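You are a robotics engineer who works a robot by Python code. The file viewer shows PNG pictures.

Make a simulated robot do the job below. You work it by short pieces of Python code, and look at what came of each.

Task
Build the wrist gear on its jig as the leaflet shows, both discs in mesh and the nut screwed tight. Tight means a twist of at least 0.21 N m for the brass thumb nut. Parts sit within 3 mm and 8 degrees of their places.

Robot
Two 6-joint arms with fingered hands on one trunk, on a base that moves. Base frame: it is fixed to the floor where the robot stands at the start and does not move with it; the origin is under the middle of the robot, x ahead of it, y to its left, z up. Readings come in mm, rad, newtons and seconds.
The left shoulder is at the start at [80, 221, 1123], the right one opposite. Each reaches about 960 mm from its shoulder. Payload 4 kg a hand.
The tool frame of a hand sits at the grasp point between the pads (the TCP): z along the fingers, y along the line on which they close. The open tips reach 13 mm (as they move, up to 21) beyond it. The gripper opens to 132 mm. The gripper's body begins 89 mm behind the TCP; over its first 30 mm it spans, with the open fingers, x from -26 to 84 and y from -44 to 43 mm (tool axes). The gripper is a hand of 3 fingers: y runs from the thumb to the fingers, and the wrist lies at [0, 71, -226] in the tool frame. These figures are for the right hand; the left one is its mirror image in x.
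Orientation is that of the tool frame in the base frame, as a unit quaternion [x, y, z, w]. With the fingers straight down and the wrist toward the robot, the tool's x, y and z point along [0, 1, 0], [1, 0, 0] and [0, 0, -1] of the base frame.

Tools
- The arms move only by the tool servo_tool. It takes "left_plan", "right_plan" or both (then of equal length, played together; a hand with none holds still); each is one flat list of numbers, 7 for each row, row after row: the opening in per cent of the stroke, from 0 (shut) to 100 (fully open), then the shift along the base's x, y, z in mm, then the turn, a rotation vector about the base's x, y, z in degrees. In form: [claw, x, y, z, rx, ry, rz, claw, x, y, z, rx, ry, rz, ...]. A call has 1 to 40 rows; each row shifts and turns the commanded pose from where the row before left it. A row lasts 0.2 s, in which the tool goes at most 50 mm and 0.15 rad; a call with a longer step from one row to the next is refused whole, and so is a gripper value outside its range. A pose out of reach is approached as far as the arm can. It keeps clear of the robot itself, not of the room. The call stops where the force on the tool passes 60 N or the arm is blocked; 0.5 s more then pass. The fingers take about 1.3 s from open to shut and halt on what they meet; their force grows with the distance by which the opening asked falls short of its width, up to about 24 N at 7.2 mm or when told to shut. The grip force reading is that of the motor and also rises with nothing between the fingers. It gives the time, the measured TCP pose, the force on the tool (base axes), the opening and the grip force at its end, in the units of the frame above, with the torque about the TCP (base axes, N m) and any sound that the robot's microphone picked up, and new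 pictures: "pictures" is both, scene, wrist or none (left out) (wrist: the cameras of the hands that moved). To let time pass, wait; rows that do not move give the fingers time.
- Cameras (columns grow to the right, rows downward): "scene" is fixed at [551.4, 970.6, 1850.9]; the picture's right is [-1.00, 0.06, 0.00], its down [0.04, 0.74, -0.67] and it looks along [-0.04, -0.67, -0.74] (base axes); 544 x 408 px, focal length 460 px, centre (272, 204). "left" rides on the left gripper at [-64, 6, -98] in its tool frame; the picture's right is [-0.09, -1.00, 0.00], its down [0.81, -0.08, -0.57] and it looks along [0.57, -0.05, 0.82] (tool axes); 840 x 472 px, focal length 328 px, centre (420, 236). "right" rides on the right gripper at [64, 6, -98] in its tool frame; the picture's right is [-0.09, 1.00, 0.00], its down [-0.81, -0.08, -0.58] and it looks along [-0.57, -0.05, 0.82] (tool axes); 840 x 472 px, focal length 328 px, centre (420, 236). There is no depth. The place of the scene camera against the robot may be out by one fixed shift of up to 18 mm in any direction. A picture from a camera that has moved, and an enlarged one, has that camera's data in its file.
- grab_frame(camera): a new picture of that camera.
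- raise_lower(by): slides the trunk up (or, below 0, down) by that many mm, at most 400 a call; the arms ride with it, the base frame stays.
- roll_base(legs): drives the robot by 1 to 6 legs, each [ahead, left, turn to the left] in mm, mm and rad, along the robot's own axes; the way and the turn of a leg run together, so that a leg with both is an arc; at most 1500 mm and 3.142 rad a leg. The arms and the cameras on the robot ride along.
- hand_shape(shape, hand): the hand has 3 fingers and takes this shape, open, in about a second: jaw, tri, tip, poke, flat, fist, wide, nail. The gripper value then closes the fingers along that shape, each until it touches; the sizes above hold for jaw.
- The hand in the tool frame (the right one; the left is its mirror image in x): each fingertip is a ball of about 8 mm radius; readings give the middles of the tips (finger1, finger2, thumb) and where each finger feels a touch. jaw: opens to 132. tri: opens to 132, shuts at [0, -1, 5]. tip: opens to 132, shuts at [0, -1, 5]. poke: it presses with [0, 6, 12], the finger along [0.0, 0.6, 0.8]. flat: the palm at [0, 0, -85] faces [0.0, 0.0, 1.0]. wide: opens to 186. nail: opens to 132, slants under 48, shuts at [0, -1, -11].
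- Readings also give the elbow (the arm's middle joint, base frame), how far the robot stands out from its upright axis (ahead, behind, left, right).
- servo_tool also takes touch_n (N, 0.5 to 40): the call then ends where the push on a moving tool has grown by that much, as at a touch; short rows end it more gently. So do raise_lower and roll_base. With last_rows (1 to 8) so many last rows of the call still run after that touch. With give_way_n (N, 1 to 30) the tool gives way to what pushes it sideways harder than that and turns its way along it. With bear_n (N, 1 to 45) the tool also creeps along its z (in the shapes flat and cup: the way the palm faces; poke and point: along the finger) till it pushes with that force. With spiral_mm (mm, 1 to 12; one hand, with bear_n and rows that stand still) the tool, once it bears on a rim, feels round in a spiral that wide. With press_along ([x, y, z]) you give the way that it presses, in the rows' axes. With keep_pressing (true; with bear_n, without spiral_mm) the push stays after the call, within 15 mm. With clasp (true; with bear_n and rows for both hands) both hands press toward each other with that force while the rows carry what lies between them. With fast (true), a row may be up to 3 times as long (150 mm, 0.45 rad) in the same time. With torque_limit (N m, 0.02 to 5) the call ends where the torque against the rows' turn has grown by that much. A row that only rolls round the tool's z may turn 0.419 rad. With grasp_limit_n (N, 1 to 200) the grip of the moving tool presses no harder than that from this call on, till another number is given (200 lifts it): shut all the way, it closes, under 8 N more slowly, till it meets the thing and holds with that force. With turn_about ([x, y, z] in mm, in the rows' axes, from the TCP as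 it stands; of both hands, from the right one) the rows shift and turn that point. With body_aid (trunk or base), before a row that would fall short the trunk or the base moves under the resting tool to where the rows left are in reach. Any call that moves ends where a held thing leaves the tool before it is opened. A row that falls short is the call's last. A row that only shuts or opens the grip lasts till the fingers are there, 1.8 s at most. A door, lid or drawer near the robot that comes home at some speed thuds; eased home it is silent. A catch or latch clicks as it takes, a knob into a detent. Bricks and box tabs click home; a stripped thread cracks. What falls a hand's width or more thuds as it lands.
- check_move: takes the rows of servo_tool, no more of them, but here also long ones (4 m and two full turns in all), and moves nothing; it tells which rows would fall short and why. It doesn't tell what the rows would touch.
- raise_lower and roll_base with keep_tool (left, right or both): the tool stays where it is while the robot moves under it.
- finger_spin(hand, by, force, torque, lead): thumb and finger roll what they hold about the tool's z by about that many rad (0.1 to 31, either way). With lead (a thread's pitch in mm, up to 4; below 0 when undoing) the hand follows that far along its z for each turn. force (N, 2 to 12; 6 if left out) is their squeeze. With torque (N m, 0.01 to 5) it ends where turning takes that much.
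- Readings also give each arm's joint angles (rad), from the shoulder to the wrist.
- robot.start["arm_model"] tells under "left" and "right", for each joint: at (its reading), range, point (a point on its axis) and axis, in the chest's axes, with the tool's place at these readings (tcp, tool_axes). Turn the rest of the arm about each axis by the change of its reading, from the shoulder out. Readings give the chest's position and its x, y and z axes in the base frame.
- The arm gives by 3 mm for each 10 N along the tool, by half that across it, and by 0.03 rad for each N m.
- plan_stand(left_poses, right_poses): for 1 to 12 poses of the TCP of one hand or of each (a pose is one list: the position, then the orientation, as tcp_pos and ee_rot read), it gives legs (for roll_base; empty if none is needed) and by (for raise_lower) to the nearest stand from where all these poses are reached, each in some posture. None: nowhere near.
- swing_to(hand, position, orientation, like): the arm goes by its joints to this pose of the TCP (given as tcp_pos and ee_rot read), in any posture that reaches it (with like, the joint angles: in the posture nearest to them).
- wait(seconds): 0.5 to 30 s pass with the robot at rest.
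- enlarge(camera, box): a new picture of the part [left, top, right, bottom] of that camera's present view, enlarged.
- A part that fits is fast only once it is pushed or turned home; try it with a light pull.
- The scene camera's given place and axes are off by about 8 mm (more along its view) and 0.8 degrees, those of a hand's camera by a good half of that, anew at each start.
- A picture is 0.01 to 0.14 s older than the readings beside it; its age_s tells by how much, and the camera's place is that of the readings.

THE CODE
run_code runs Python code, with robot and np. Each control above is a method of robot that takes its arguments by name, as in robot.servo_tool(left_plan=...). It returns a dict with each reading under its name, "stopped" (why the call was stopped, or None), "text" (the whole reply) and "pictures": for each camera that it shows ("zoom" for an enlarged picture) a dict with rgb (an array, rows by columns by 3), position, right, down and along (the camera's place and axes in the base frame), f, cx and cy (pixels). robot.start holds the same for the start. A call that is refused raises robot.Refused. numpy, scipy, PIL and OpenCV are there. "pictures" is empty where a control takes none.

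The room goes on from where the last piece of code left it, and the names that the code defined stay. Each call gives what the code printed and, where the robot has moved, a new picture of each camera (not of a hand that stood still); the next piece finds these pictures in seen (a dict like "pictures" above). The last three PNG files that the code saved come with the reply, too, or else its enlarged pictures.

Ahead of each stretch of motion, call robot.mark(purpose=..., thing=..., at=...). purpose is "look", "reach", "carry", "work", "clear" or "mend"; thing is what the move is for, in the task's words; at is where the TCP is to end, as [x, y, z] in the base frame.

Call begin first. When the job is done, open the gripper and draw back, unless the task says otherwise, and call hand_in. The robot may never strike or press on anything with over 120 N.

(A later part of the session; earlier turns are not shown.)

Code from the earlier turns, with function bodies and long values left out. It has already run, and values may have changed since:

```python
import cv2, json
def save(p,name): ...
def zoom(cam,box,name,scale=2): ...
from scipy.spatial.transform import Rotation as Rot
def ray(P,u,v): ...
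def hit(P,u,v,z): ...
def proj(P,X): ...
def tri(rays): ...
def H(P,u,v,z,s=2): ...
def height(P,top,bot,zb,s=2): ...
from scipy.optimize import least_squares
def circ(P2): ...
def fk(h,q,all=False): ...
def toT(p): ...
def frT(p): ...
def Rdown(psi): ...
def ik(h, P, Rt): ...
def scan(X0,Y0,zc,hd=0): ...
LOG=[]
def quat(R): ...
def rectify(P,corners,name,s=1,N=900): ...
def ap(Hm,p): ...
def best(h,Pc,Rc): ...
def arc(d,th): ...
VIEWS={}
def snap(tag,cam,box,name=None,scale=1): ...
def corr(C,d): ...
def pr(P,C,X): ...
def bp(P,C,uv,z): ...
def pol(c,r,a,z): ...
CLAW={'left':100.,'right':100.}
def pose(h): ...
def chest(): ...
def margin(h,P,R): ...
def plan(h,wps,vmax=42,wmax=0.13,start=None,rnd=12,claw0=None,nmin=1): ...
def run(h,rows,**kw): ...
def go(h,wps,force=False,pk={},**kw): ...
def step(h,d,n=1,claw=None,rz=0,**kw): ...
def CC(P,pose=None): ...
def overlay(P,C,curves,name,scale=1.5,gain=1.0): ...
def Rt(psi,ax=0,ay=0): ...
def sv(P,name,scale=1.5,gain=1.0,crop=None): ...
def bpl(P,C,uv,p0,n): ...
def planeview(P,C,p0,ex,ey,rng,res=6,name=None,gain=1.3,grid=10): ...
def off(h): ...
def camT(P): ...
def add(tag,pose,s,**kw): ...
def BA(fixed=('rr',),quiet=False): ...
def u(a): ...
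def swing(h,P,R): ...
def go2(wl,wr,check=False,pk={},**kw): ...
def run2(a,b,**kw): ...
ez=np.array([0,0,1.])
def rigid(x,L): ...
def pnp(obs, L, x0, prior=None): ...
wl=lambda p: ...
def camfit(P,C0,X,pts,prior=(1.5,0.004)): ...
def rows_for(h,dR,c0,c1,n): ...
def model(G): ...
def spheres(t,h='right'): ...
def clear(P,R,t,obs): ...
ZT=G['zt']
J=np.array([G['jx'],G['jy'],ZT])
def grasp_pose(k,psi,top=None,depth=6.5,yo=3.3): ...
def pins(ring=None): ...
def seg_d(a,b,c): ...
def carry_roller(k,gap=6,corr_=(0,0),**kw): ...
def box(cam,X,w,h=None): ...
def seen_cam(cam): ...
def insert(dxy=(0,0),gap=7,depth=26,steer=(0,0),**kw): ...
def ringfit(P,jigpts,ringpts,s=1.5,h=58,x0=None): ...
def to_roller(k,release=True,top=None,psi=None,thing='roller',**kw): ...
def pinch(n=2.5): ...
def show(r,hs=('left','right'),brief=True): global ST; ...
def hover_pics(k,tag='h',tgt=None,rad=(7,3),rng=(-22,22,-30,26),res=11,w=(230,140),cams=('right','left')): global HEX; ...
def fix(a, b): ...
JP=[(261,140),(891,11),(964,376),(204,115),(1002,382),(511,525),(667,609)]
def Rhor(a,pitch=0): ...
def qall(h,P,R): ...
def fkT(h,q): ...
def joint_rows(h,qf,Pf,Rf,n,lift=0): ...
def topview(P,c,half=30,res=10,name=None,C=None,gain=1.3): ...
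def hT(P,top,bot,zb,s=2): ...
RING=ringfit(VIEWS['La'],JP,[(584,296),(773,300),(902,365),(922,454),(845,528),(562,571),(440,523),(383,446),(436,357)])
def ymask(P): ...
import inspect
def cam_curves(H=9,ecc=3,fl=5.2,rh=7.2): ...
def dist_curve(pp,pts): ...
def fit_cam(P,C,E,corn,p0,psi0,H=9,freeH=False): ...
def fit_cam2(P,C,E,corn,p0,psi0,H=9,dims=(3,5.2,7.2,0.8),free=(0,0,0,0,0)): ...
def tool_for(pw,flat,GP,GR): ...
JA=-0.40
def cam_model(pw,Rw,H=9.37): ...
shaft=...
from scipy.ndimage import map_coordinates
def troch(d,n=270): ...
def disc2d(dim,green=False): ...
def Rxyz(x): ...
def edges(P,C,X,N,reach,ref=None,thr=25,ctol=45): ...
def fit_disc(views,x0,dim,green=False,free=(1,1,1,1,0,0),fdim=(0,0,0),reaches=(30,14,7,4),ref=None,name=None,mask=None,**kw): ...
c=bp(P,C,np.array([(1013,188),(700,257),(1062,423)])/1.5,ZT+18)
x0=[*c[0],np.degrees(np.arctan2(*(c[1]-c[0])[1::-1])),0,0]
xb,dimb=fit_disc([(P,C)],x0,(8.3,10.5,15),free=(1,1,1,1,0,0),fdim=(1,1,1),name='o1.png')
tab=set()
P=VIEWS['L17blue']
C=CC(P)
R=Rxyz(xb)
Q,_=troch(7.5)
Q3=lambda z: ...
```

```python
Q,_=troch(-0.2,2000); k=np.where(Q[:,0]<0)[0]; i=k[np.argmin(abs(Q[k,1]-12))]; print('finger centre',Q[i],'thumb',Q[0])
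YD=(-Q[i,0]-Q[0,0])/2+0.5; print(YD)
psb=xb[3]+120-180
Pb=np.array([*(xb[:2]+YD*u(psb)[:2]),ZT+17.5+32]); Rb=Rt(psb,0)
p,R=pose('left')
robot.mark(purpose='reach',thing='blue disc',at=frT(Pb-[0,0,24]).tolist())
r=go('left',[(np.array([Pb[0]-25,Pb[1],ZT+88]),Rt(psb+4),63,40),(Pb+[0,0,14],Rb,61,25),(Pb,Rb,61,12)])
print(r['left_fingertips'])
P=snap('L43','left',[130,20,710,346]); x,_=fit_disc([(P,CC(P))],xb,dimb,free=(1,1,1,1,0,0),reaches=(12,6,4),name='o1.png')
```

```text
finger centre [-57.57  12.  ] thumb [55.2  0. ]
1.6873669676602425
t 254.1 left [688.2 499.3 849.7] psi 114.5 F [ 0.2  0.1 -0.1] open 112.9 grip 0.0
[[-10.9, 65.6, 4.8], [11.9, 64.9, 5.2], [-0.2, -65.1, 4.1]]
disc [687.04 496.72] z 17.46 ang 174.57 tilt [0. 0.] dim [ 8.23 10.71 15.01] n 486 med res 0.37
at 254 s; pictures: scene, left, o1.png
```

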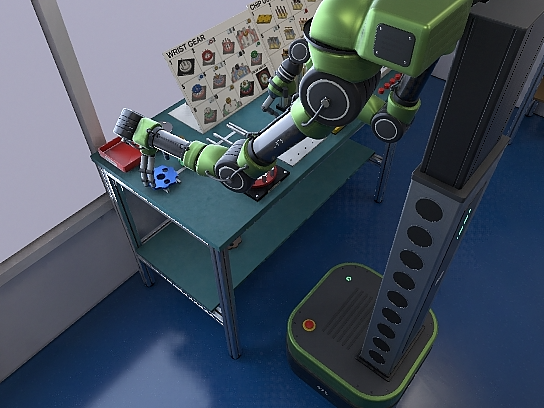

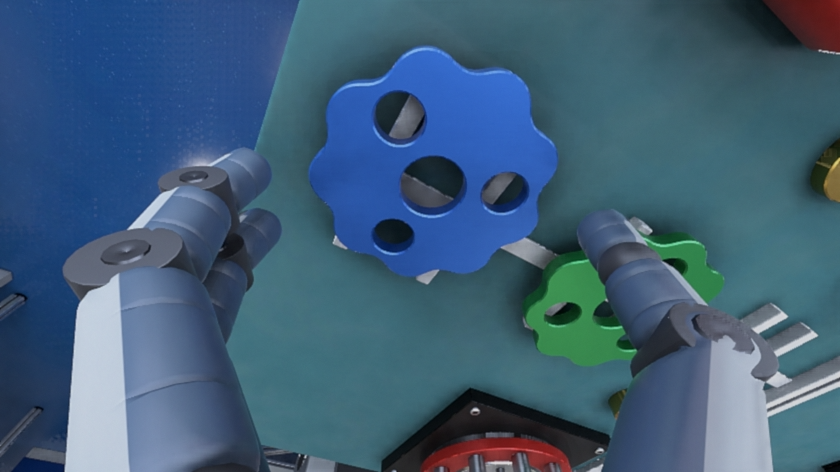

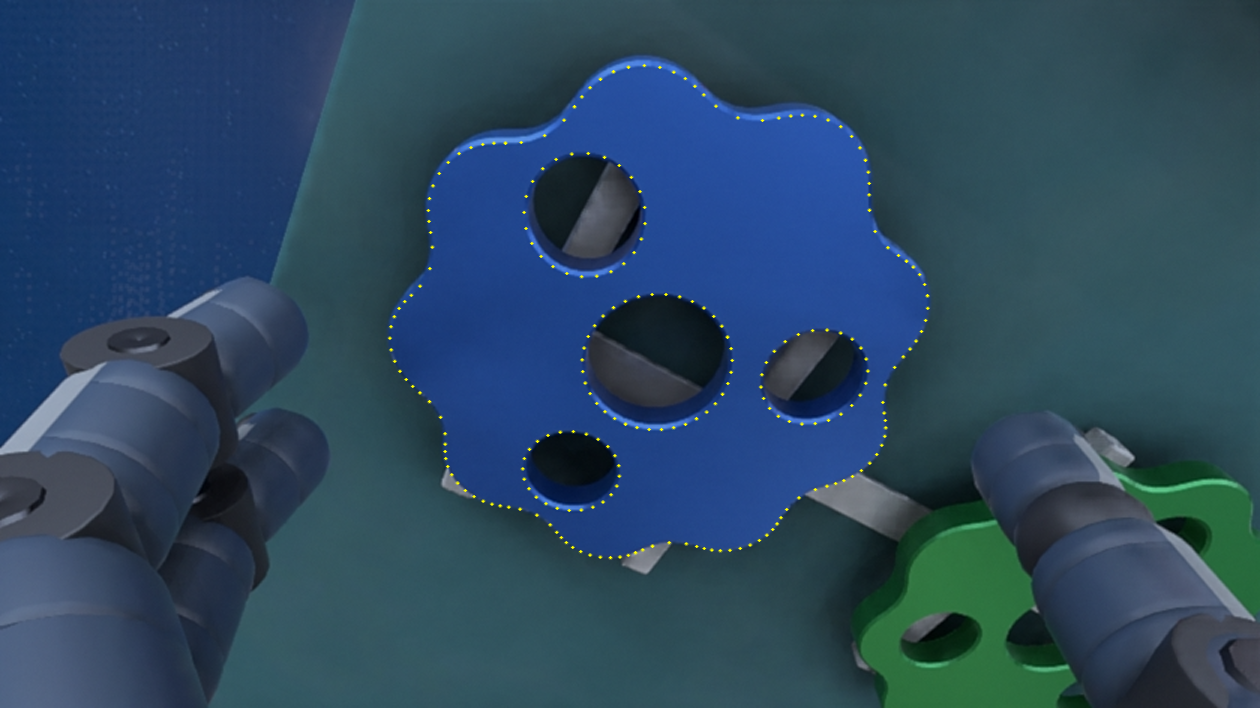

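```python
xb=x; snap('L43green','left',[500,200,760,380]); snap('L43sp','left',[700,120,840,220])
Pg=np.array([*(xb[:2]+YD*u(psb)[:2]),ZT+20.3]); Rg=Rt(psb,-0.4)
robot.mark(purpose='reach',thing='blue disc',at=frT(Pg).tolist())
r=go('left',[(Pg+[0,0,12],Rg,60,12),(Pg,Rg,59,7)],pictures='none')
print(pose('left')[0]-Pg)
r=run('left',[[40,0,0,0,0,0,0]],grasp_limit_n=12)
P=snap('L44','left',[130,60,710,386]); x,_=fit_disc([(P,CC(P))],xb,dimb,free=(1,1,1,1,1,1),reaches=(12,6,4),name='o1.png')
```

```text
t 255.9 left [685.4 497.  818.2] psi 114.4 F [-0.1 -0.3 -0.1] open 109.7 grip 0.1
[-0.89 -1.27 -1.47]
t 257.2 left [685.5 496.9 818.1] psi 114.4 F [0.4 0.5 0.9] open 91.2 grip 11.8 tips [[-12.2, 55.1, 4.9], [12.0, 54.6, 5.2], [-0.3, -55.7, 4.4]] touch [[-9.1, 50.1, 4.7], [7.9, 48.7, 5.2], [1.4, -49.3, 4.8]]
disc [686.76 497.37] z 17.51 ang 174.02 tilt [ 0.18 -0.07] dim [ 8.23 10.71 15.01] n 432 med res 0.36
at 257 s; pictures: scene, left, o1.png
```

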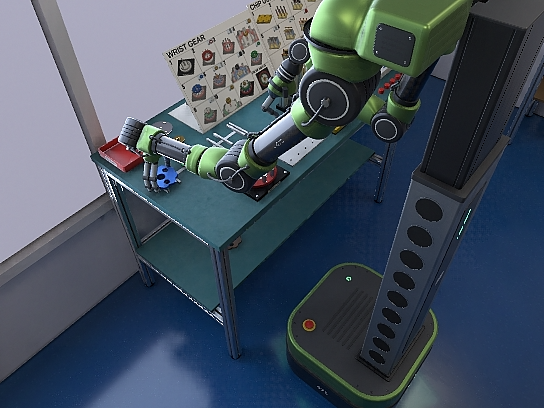

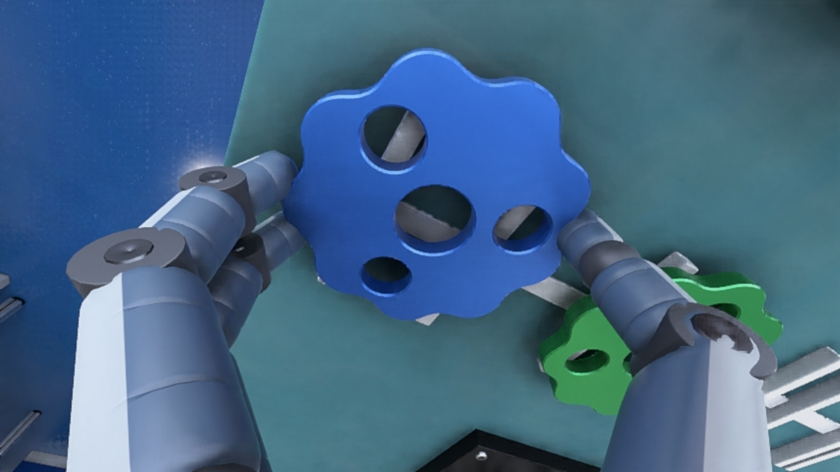

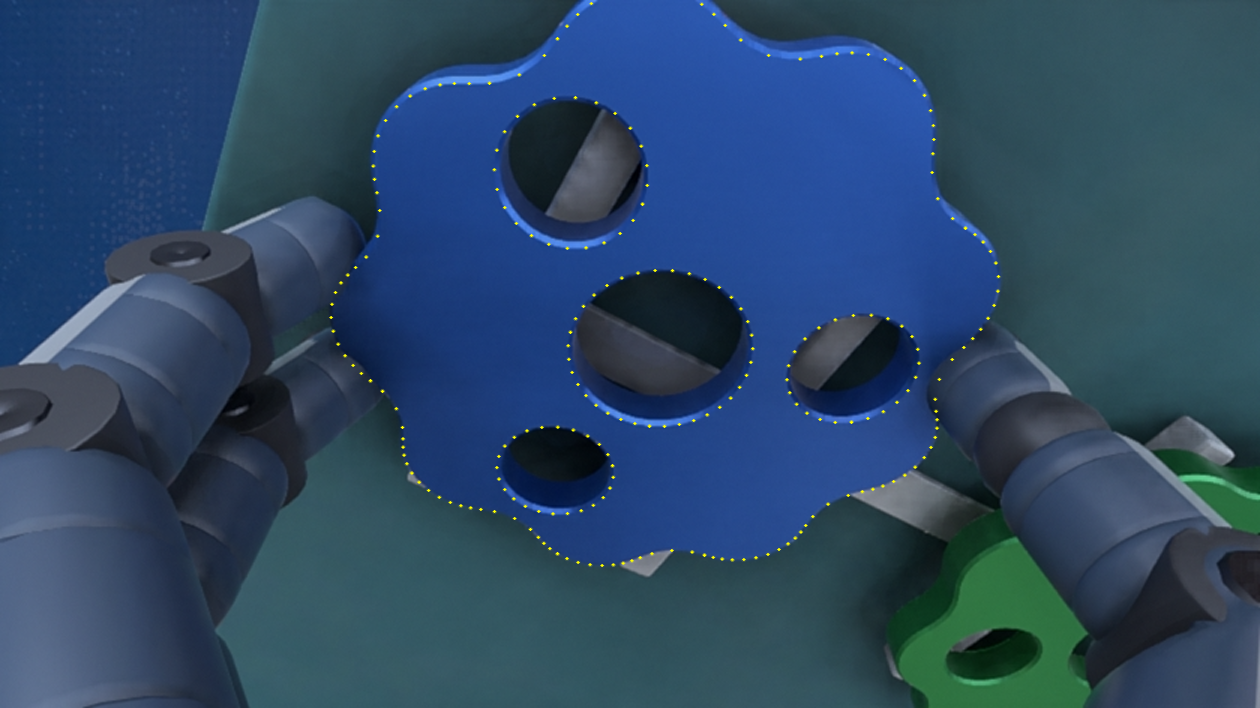

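```python
def in_tool(h,x):
    Pt,Rtl=pose(h); return Rtl.T@(x[:3]-Pt),Rtl.T@Rxyz(x)
def from_tool(h,g):
    Pt,Rtl=pose(h); p=Pt+Rtl@g[0]; R=Rtl@g[1]; ang=np.degrees(np.arctan2(R[1,0],R[0,0])); rv=Rot.from_matrix(R@Rot.from_euler('z',-ang,degrees=True).as_matrix()).as_rotvec(); return np.r_[p,ang,rv[:2]]
GD=in_tool('left',x); print(GD[0],GD[1].round(3))
robot.mark(purpose='carry',thing='blue disc',at=frT([J[0],J[1],ZT+72]).tolist())
r=run('left',[[40,0,0,z,0,0,0] for z in (3,6,9,10)])
P=snap('L45','left',[110,30,730,378]); x,_=fit_disc([(P,CC(P))],from_tool('left',GD),dimb,free=(1,1,1,1,1,1),reaches=(12,6,4),name='o1.png'); GD=in_tool('left',x); print(GD[0],GD[1].round(3))
```

```text
[-1.33 -0.1   1.22] [[ 0.86  0.51  0.  ]
 [ 0.51 -0.86  0.01]
 [ 0.01 -0.   -1.  ]]
t 258.4 left [685.2 497.5 846.6] psi 114.5 F [ 0.5  0.2 -0.9] open 90.6 grip 11.8 tips [[-12.2, 55.1, 4.9], [12.0, 54.6, 5.2], [-0.3, -55.7, 4.4]] touch [[-9.0, 50.2, 5.0], [6.6, 49.4, 5.0], [1.1, -48.4, 4.4]]
disc [686.69 496.45] z 45.19 ang 174.02 tilt [ 0.19 -0.38] dim [ 8.23 10.71 15.01] n 429 med res 0.27
[-0.89 -1.55  2.03] [[ 0.86  0.51  0.01]
 [ 0.51 -0.86  0.01]
 [ 0.01 -0.   -1.  ]]
at 258 s; pictures: scene, left, o1.png
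```

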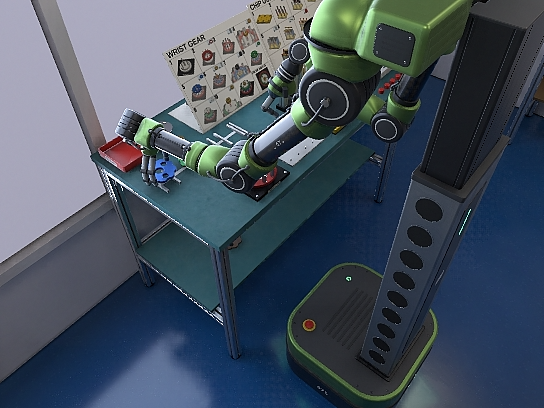

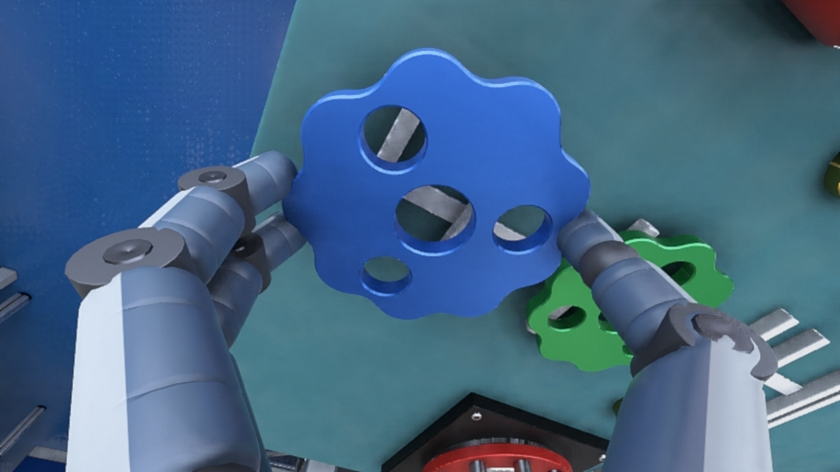

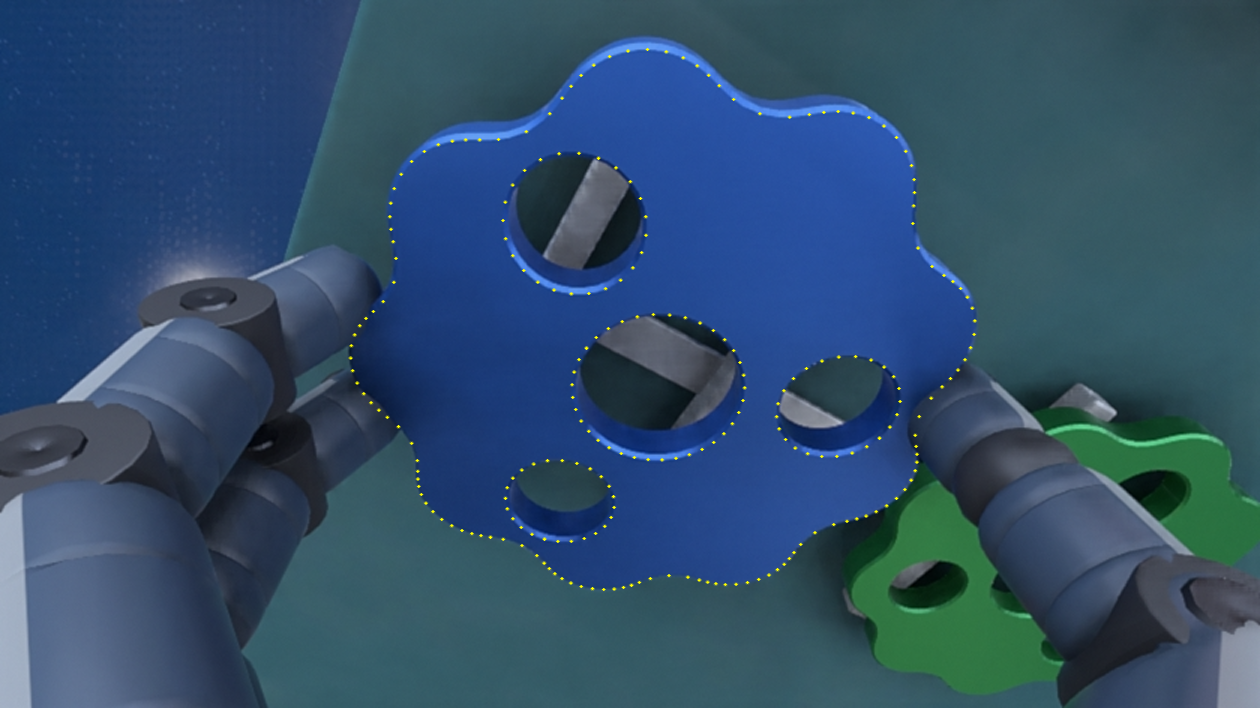

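```python
GD=(np.array([-1.1,-0.9,1.7]),GD[1])
def tool_disc(pw,ang,g):
    Rw=Rot.from_euler('z',ang,degrees=True).as_matrix(); Rtl=Rw@g[1].T; return np.asarray(pw,float)-Rtl@g[0],Rtl
cB=np.array(J[:2])+3*u(270+JA)[:2]
Ph,Rh=tool_disc([*cB,ZT+81+9],149.1,GD); print(Ph,margin('left',Ph,Rh))
p,R=pose('left')
robot.mark(purpose='carry',thing='blue disc',at=frT(Ph-[0,0,21]).tolist())
r=go('left',[(np.array([p[0]-40,p[1]-36,ZT+105]),None,40,30),(np.array([*Ph[:2],ZT+116]),Rh,40,36),(Ph,Rh,40,10)])
robot.mark(purpose='reach',thing='white sleeve',at=frT([516,85,ZT+38]).tolist())
show(robot.hand_shape(shape='tip',hand='right'),('right',)); CLAW['right']=100
P=snap('L46','left',[110,0,730,348]); x,_=fit_disc([(P,CC(P))],from_tool('left',GD),dimb,free=(1,1,1,1,1,1),reaches=(12,6,4))
Q,_=disc2d(dimb); overlay(P,CC(P),[(Q@Rxyz(x).T+x[:3])[::2]]+shaft,'o1.png')
P=snap('R46','right',box('right',np.array([J[0],J[1],ZT+65]),230)); overlay(P,CC(P),[(Q@Rxyz(x).T+x[:3])[::2]]+shaft,'o2.png'); print(cB)
```

```text
[461.73 292.64 891.08] (array([-0.22,  0.05,  0.  ,  1.98,  0.69, -1.79,  2.03]), np.float64(0.21968316695003298))
t 261.4 left [461.8 292.5 891.9] psi 89.5 F [ 0.8 -0.3 -0.7] open 90.5 grip 12.2 tips [[-12.2, 55.1, 4.9], [12.0, 54.6, 5.2], [-0.3, -55.7, 4.4]] touch [[-9.5, 50.3, 4.3], [8.5, 48.8, 4.5], [0.8, -48.1, 3.8]]
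t 262.3 right [512.2  87.6 898. ] psi 235.1 F [ 0.1 -1.1  0.1] open 128.9 grip 0.0
disc [462.24 291.25] z 90.4 ang 149.04 tilt [ 0.57 -0.25] dim [ 8.23 10.71 15.01] n 414 med res 0.45
[462.81 291.74]
at 262 s; pictures: scene, right, left, o1.png, o2.png
```

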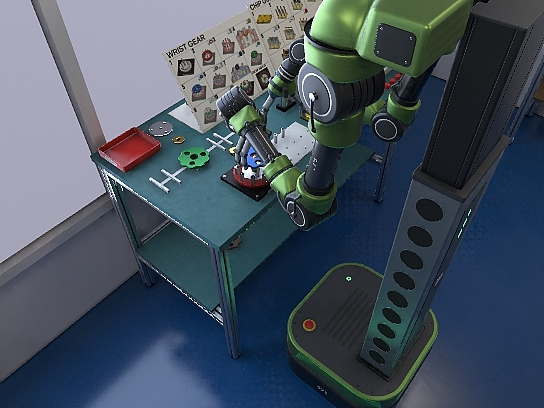

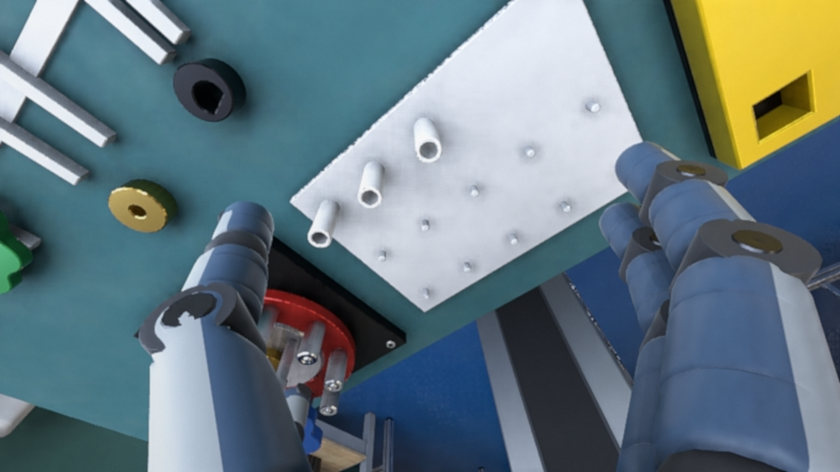

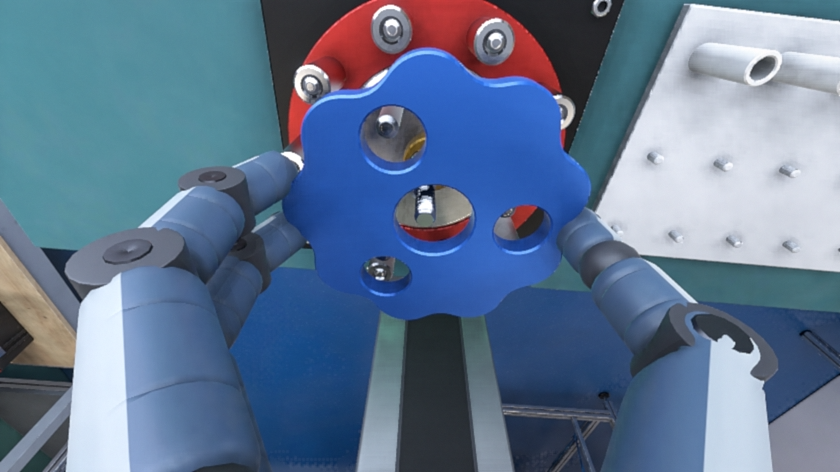

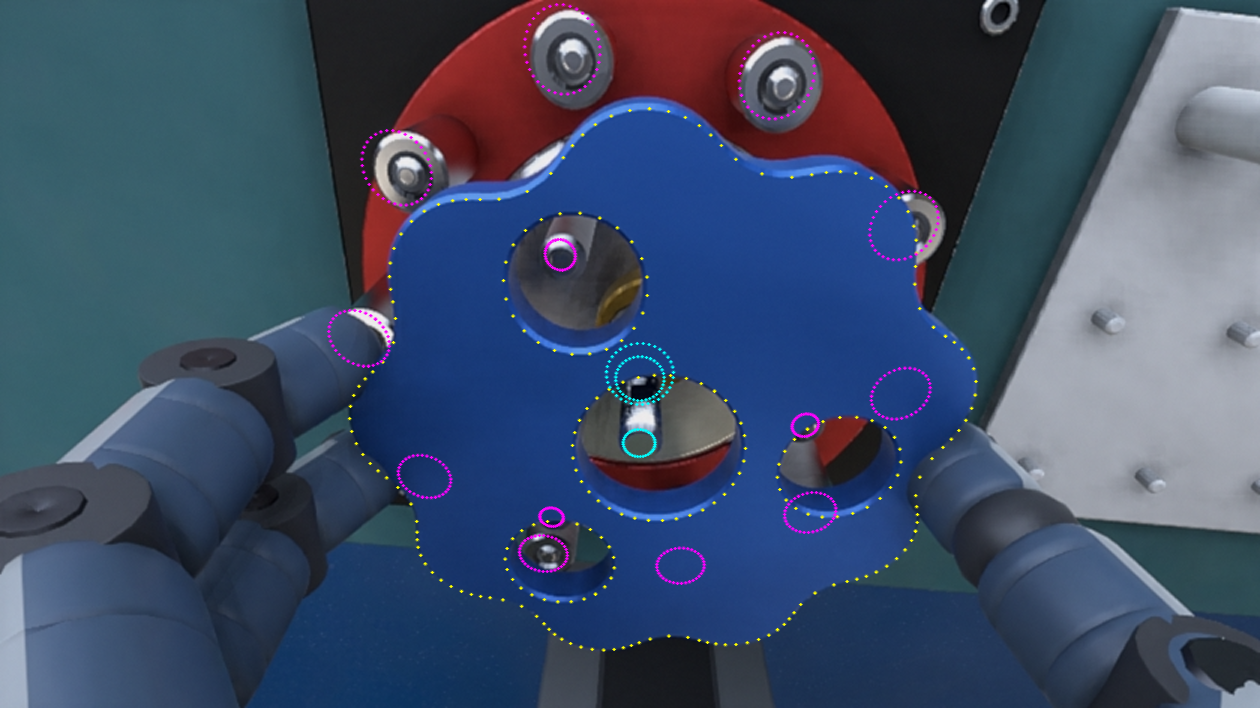

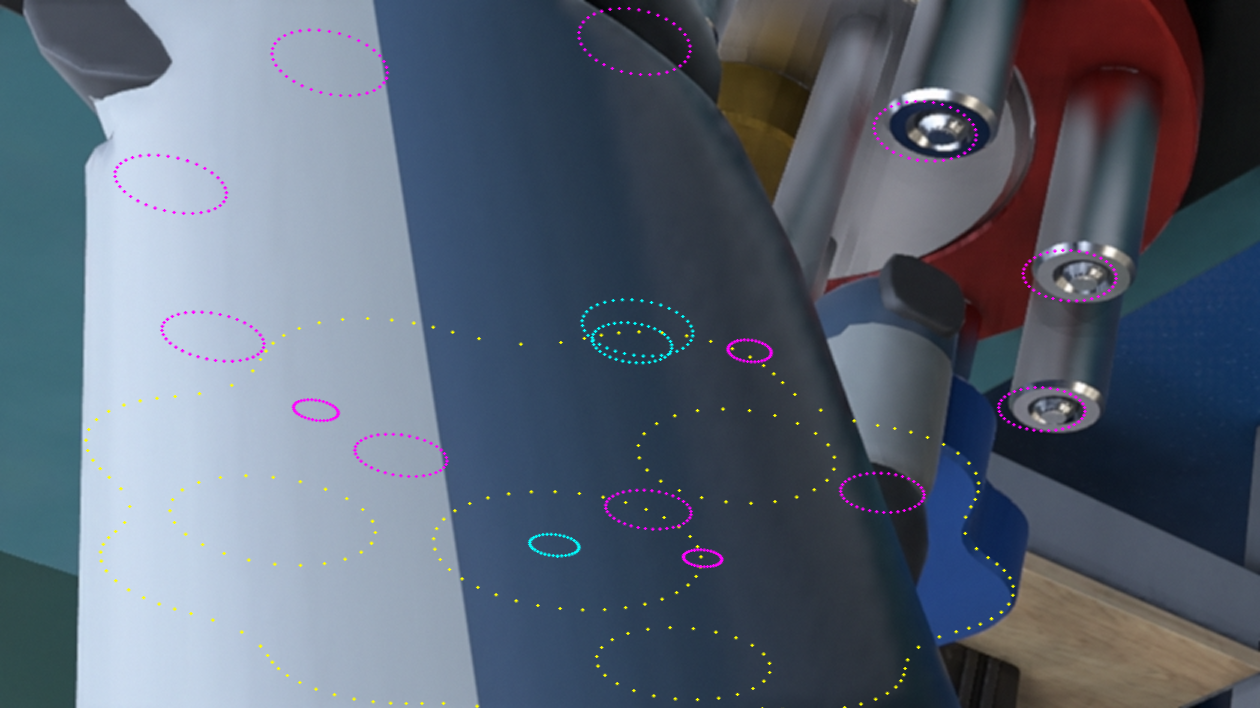

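```python
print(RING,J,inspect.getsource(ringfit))
print(JP if 'JP' in globals() else None)
P=snap('L46z','left',[270,0,630,202],'o1.png',1.5)
P=snap('L46y','left',[330,170,560,300],'o2.png',1.5)
```

```text
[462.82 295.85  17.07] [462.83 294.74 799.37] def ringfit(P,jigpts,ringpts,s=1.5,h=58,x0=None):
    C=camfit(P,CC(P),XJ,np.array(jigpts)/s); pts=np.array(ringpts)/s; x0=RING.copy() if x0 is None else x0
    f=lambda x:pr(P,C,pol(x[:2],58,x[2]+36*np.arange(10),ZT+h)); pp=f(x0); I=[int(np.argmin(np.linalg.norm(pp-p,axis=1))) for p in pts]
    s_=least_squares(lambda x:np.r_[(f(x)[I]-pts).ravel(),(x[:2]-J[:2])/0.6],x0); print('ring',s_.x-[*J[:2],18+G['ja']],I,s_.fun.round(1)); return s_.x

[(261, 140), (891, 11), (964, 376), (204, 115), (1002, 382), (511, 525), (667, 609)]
at 262 s; pictures: o1.png, o2.png
```

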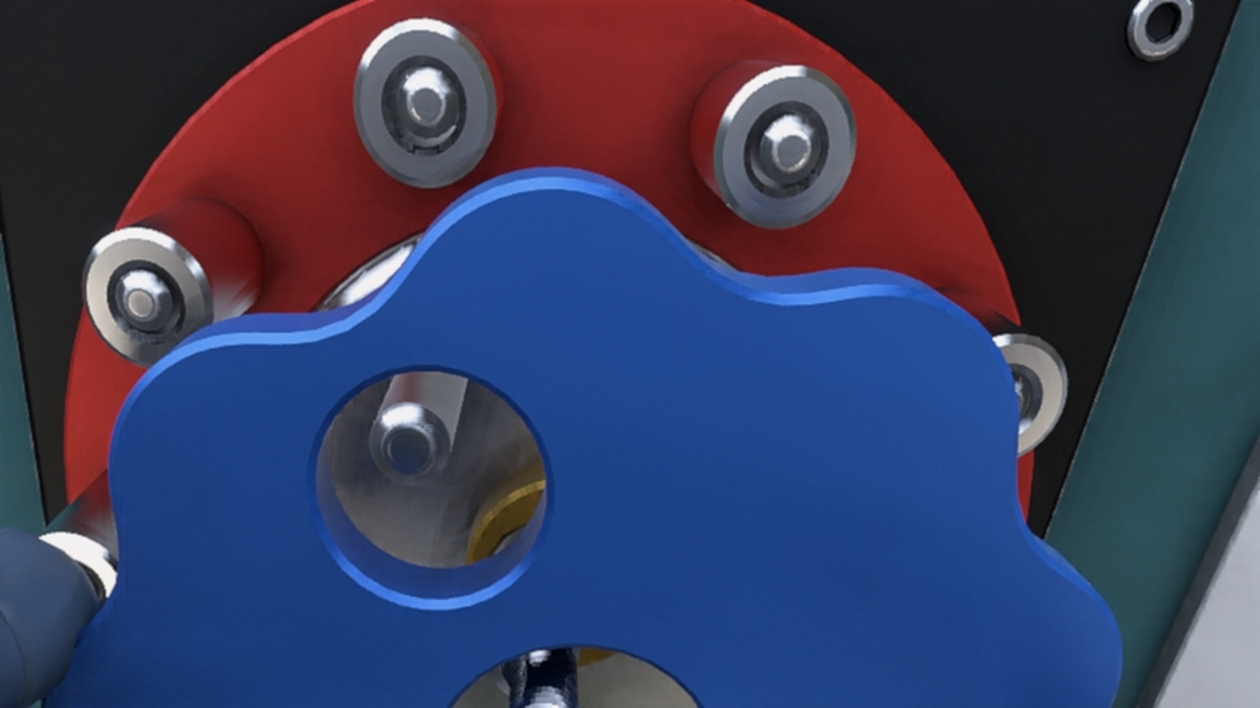

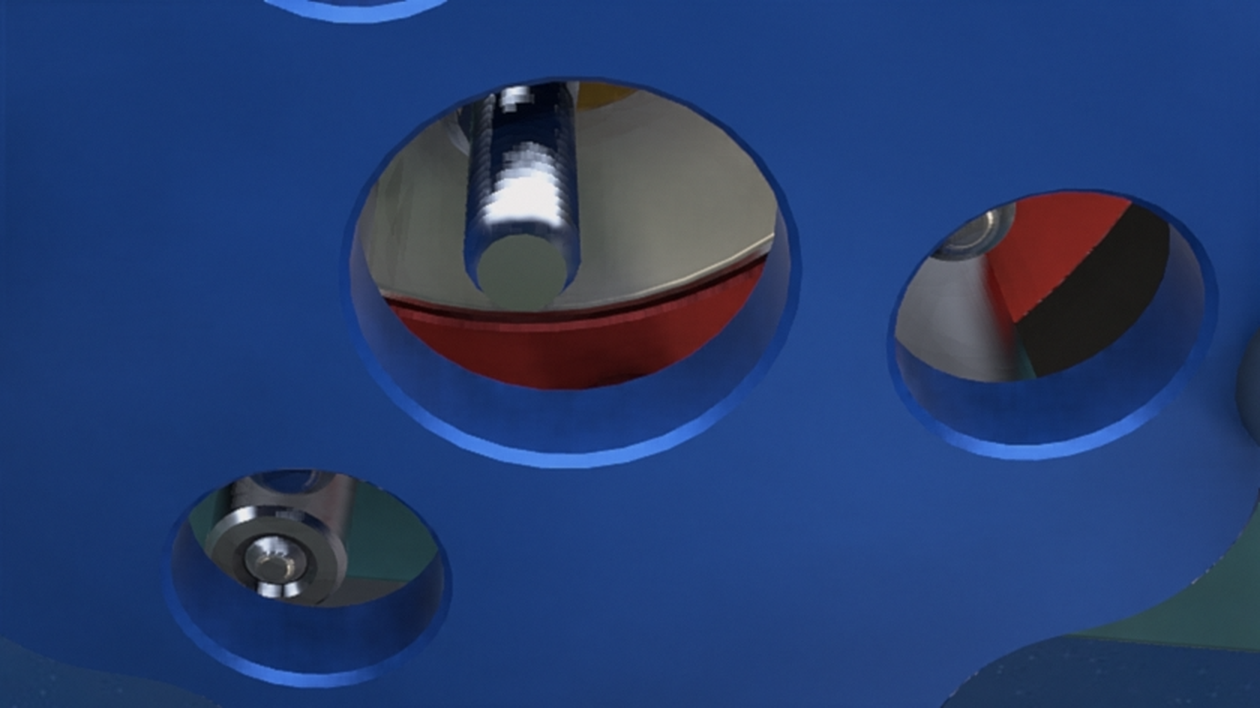

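```python
Pz=VIEWS['L46z'];Py=VIEWS['L46y']
rp=np.r_[bp(Pz,CC(Pz),np.array([(426,104),(790,153),(140,303)])/1.5,ZT+58),bp(Py,CC(Py),np.array([(274,568)])/1.5,ZT+58)]
print(rp-J); I=[1,0,2,5]
def fit_ring(rp):
    ang=np.degrees(np.arctan2(rp[:,1]-J[1],rp[:,0]-J[0])); k=np.round((ang-17.5)/36)
    s=least_squares(lambda x:(pol(x[:2],58,x[2]+36*k,0)[:,:2]-rp[:,:2]).ravel(),[*J[:2],17.5]); print('ring',s.x-[*J[:2],18],s.fun.round(1)); return s.x
fit_ring(rp)
print('out30',bp(Pz,CC(Pz),np.array([(409,447)])/1.5,ZT+76.7)-pol(J,32,30+JA,ZT+76.7),'thread',bp(Py,CC(Py),np.array([(522,273)])/1.5,ZT+88.6)-J, 'out270',bp(Py,CC(Py),np.array([(968,228)])/1.5,ZT+76.7)-pol(J,32,270+JA,ZT+76.7))
P=VIEWS['L42']; rp2=bp(P,CC(P),np.array([(523,192),(826,197),(279,290),(1033,303),(197,433),(1068,447),(285,562),(942,573),(483,635)])/1.5,ZT+58); fit_ring(rp2)
print('out',bp(P,CC(P),np.array([(397,567),(841,500)])/1.5,ZT+76.7)-pol(J,32,np.array([150,30])+JA,ZT+76.7))
```

```text
[[ 54.25  16.41  58.  ]
 [ 53.3  -19.25  58.  ]
 [ 33.82  45.86  58.  ]
 [-55.98  18.73  58.  ]]
ring [-1.3  -0.3  -1.21] [-0.   0.   0.2 -0.1 -0.   0.  -0.1  0.1]
out30 [[-0.71 -0.41  0.  ]] thread [[-0.81 -0.32 88.6 ]] out270 [[-1.11 -0.59  0.  ]]
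ring [ 0.26  1.92 -0.9 ] [-0.1  0.5  0.1  0.2 -0.3  0.6  0.6  0.1 -0.3 -0.1  0.3 -0.5 -0.4 -0.2  0.3 -0.2 -0.2 -0.4]
out [[ 0.12  0.54  0.  ]
 [-0.03  0.82  0.  ]]
at 262 s; pictures: none, as the robot has not moved
```

```python
print(camT(VIEWS['L46'])[0],camT(VIEWS['L46z'])[0])
rot=frT([-0.6,0.2,0]); rows=[[40,*frT([-0.5,0.2,-3]),rot[0],rot[1],-0.3]]+[[40,0,0,-z,0,0,0] for z in (4,4,4,3,2)]
r=run('left',rows,touch_n=3)
P=snap('L47','left',[110,0,730,348]); x,_=fit_disc([(P,CC(P))],from_tool('left',GD),dimb,free=(1,1,1,1,1,1),reaches=(12,6,4))
Q,_=disc2d(dimb); overlay(P,CC(P),[(Q@Rxyz(x).T+x[:3])[::2]]+shaft,'o1.png')
P=snap('R47','right',[240,330,380,409],'o2.png',1.5)
```

```text
[525.62 296.93 990.18] [525.62 296.93 990.18]
t 263.9 left [461.4 293.4 872.8] psi 89.7 F [ 0.8  0.3 -0.5] open 90.5 grip 11.6 tips [[-12.2, 55.1, 4.9], [12.0, 54.6, 5.2], [-0.3, -55.7, 4.4]] touch [[-9.0, 50.6, 6.1], [8.6, 48.7, 4.7], [1.0, -49.3, 4.2]]
disc [462.23 291.82] z 70.91 ang 149.13 tilt [-0.19 -0.09] dim [ 8.23 10.71 15.01] n 447 med res 0.44
at 264 s; pictures: scene, left, o1.png, o2.png
```

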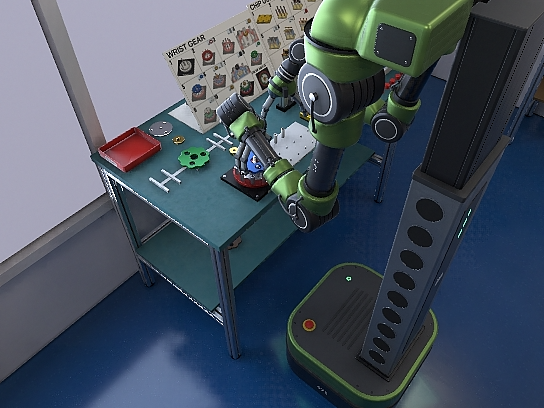

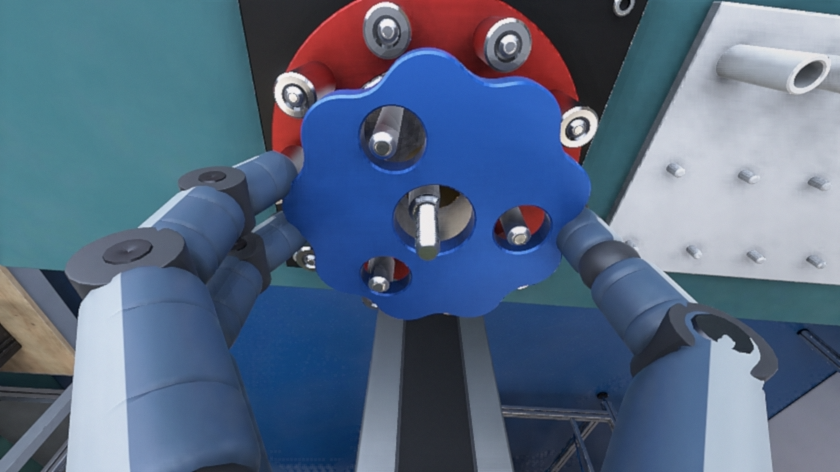

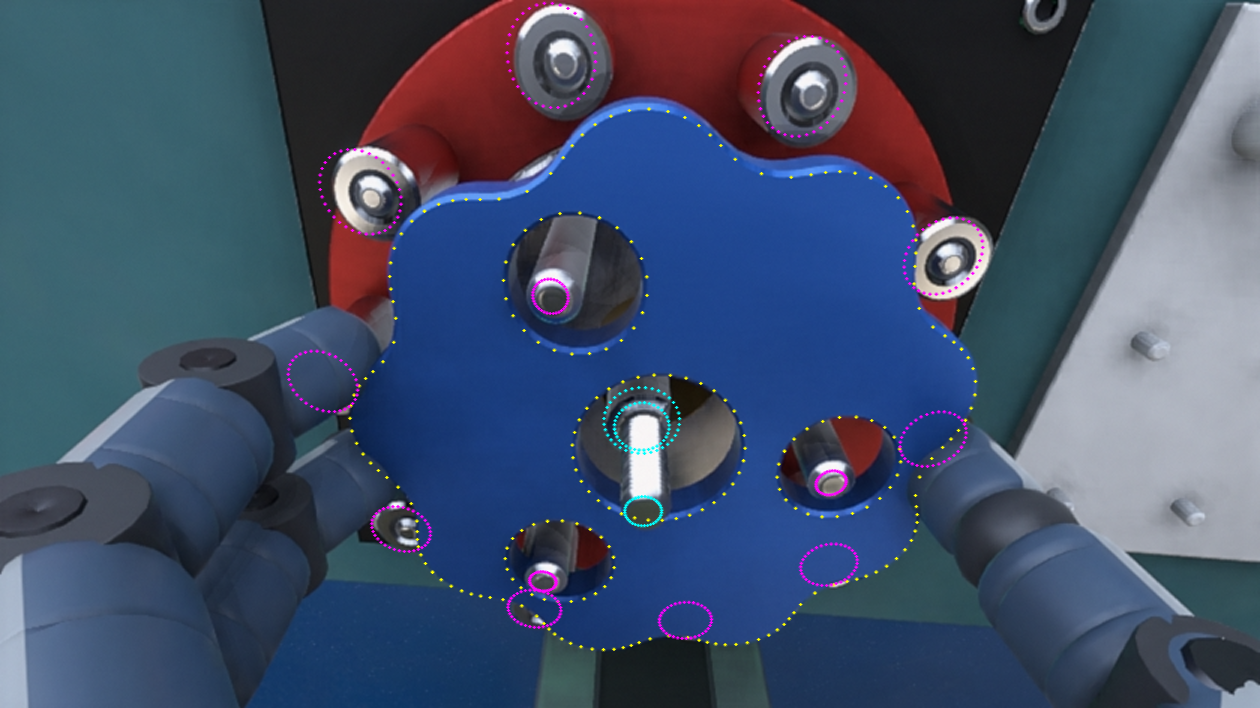

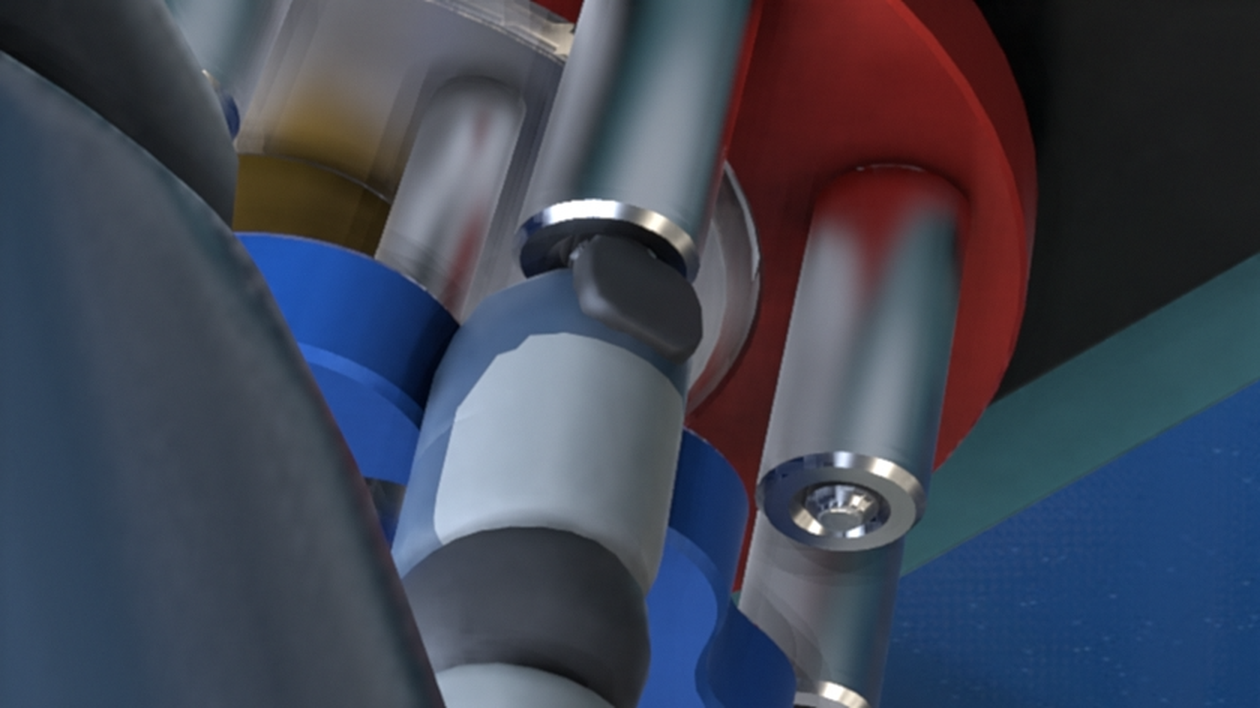

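```python
P=VIEWS['L47']; C=CC(P)
rp=bp(P,C,np.array([(563,64),(813,96),(371,199),(953,263),(405,529)])/1.5,ZT+58); rg=fit_ring(rp)
op=bp(P,C,np.array([(552,298),(833,484),(544,581)])/1.5,ZT+76.7)-pol(J,32,np.array([30,270,150])+JA,ZT+76.7); print(op, bp(P,C,np.array([(644,511)])/1.5,ZT+88.6)-J)
def gaps(x,rg,green=False):
    Q,_=troch(7.5,1440); W=np.c_[Q,np.zeros(len(Q))]@Rot.from_euler('z',x[3]+(20 if green else 0),degrees=True).as_matrix().T+x[:3]
    return np.array([np.linalg.norm(W[:,:2]-p_[:2],axis=1).min()-7 for p_ in pol(rg[:2],58,rg[2]+36*np.arange(10),0)])
print(x[:2]-J[:2],gaps(x,rg))
s=least_squares(lambda v:gaps(np.r_[x[:2]+v[:2],x[2],x[3]+v[2]],rg)-0.5,[0,0,0],diff_step=None,x_scale=1); print(s.x,s.fun.round(2))
```

```text
ring [-0.62 -0.2  -1.4 ] [ 0.2 -0.1  0.1  0.1  0.5 -0.1 -0.2  0.4 -0.5 -0.2]
[[-0.18 -0.22  0.  ]
 [-0.17 -0.37  0.  ]
 [ 0.15 -0.21  0.  ]] [[ 0.1  -0.12 88.6 ]]
[-0.6  -2.92] [0.06 0.11 0.22 0.38 0.57 0.77 0.93 0.72 0.3  0.11]
[-0.45 -0.25  0.22] [0. 0. 0. 0. 0. 0. 0. 0. 0. 0.]
at 264 s; pictures: none, as the robot has not moved
```

```python
r=run('left',[[40,*frT([0,-0.25,-1.6]),0,0,0]],touch_n=2,pictures='none')
robot.mark(purpose='clear',thing='blue disc',at=frT(pose('left')[0]+[0,0,40]).tolist())
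r=run('left',[[60,0,0,0,0,0,0],[60,0,0,4,0,0,0],[60,0,0,8,0,0,0]])
P=snap('L48','left',[170,0,670,281],'o1.png',1.5)
P=snap('R48','right',[240,290,400,380],'o2.png',1.5)
```

```text
t 264.9 left [461.2 293.  872.5] psi 89.5 F [-0.5  0.1 -1. ] open 90.2 grip 12.0 tips [[-12.2, 55.1, 4.9], [12.0, 54.6, 5.2], [-0.5, -53.1, 3.4]] touch [[-9.6, 50.8, 5.6], [8.2, 50.2, 4.5], [0.9, -48.7, 4.3]]
STOPPED stopped in row 1 (left hand): the force on the tool changed by as much as was asked; the commanded pose now lies on the row's line, as far along as the tool got
t 266.8 left [462.8 293.6 883.9] psi 89.7 F [ 0.  -0.9  0.4] open 110.0 grip 0.0
at 267 s; pictures: scene, left, o1.png, o2.png
```

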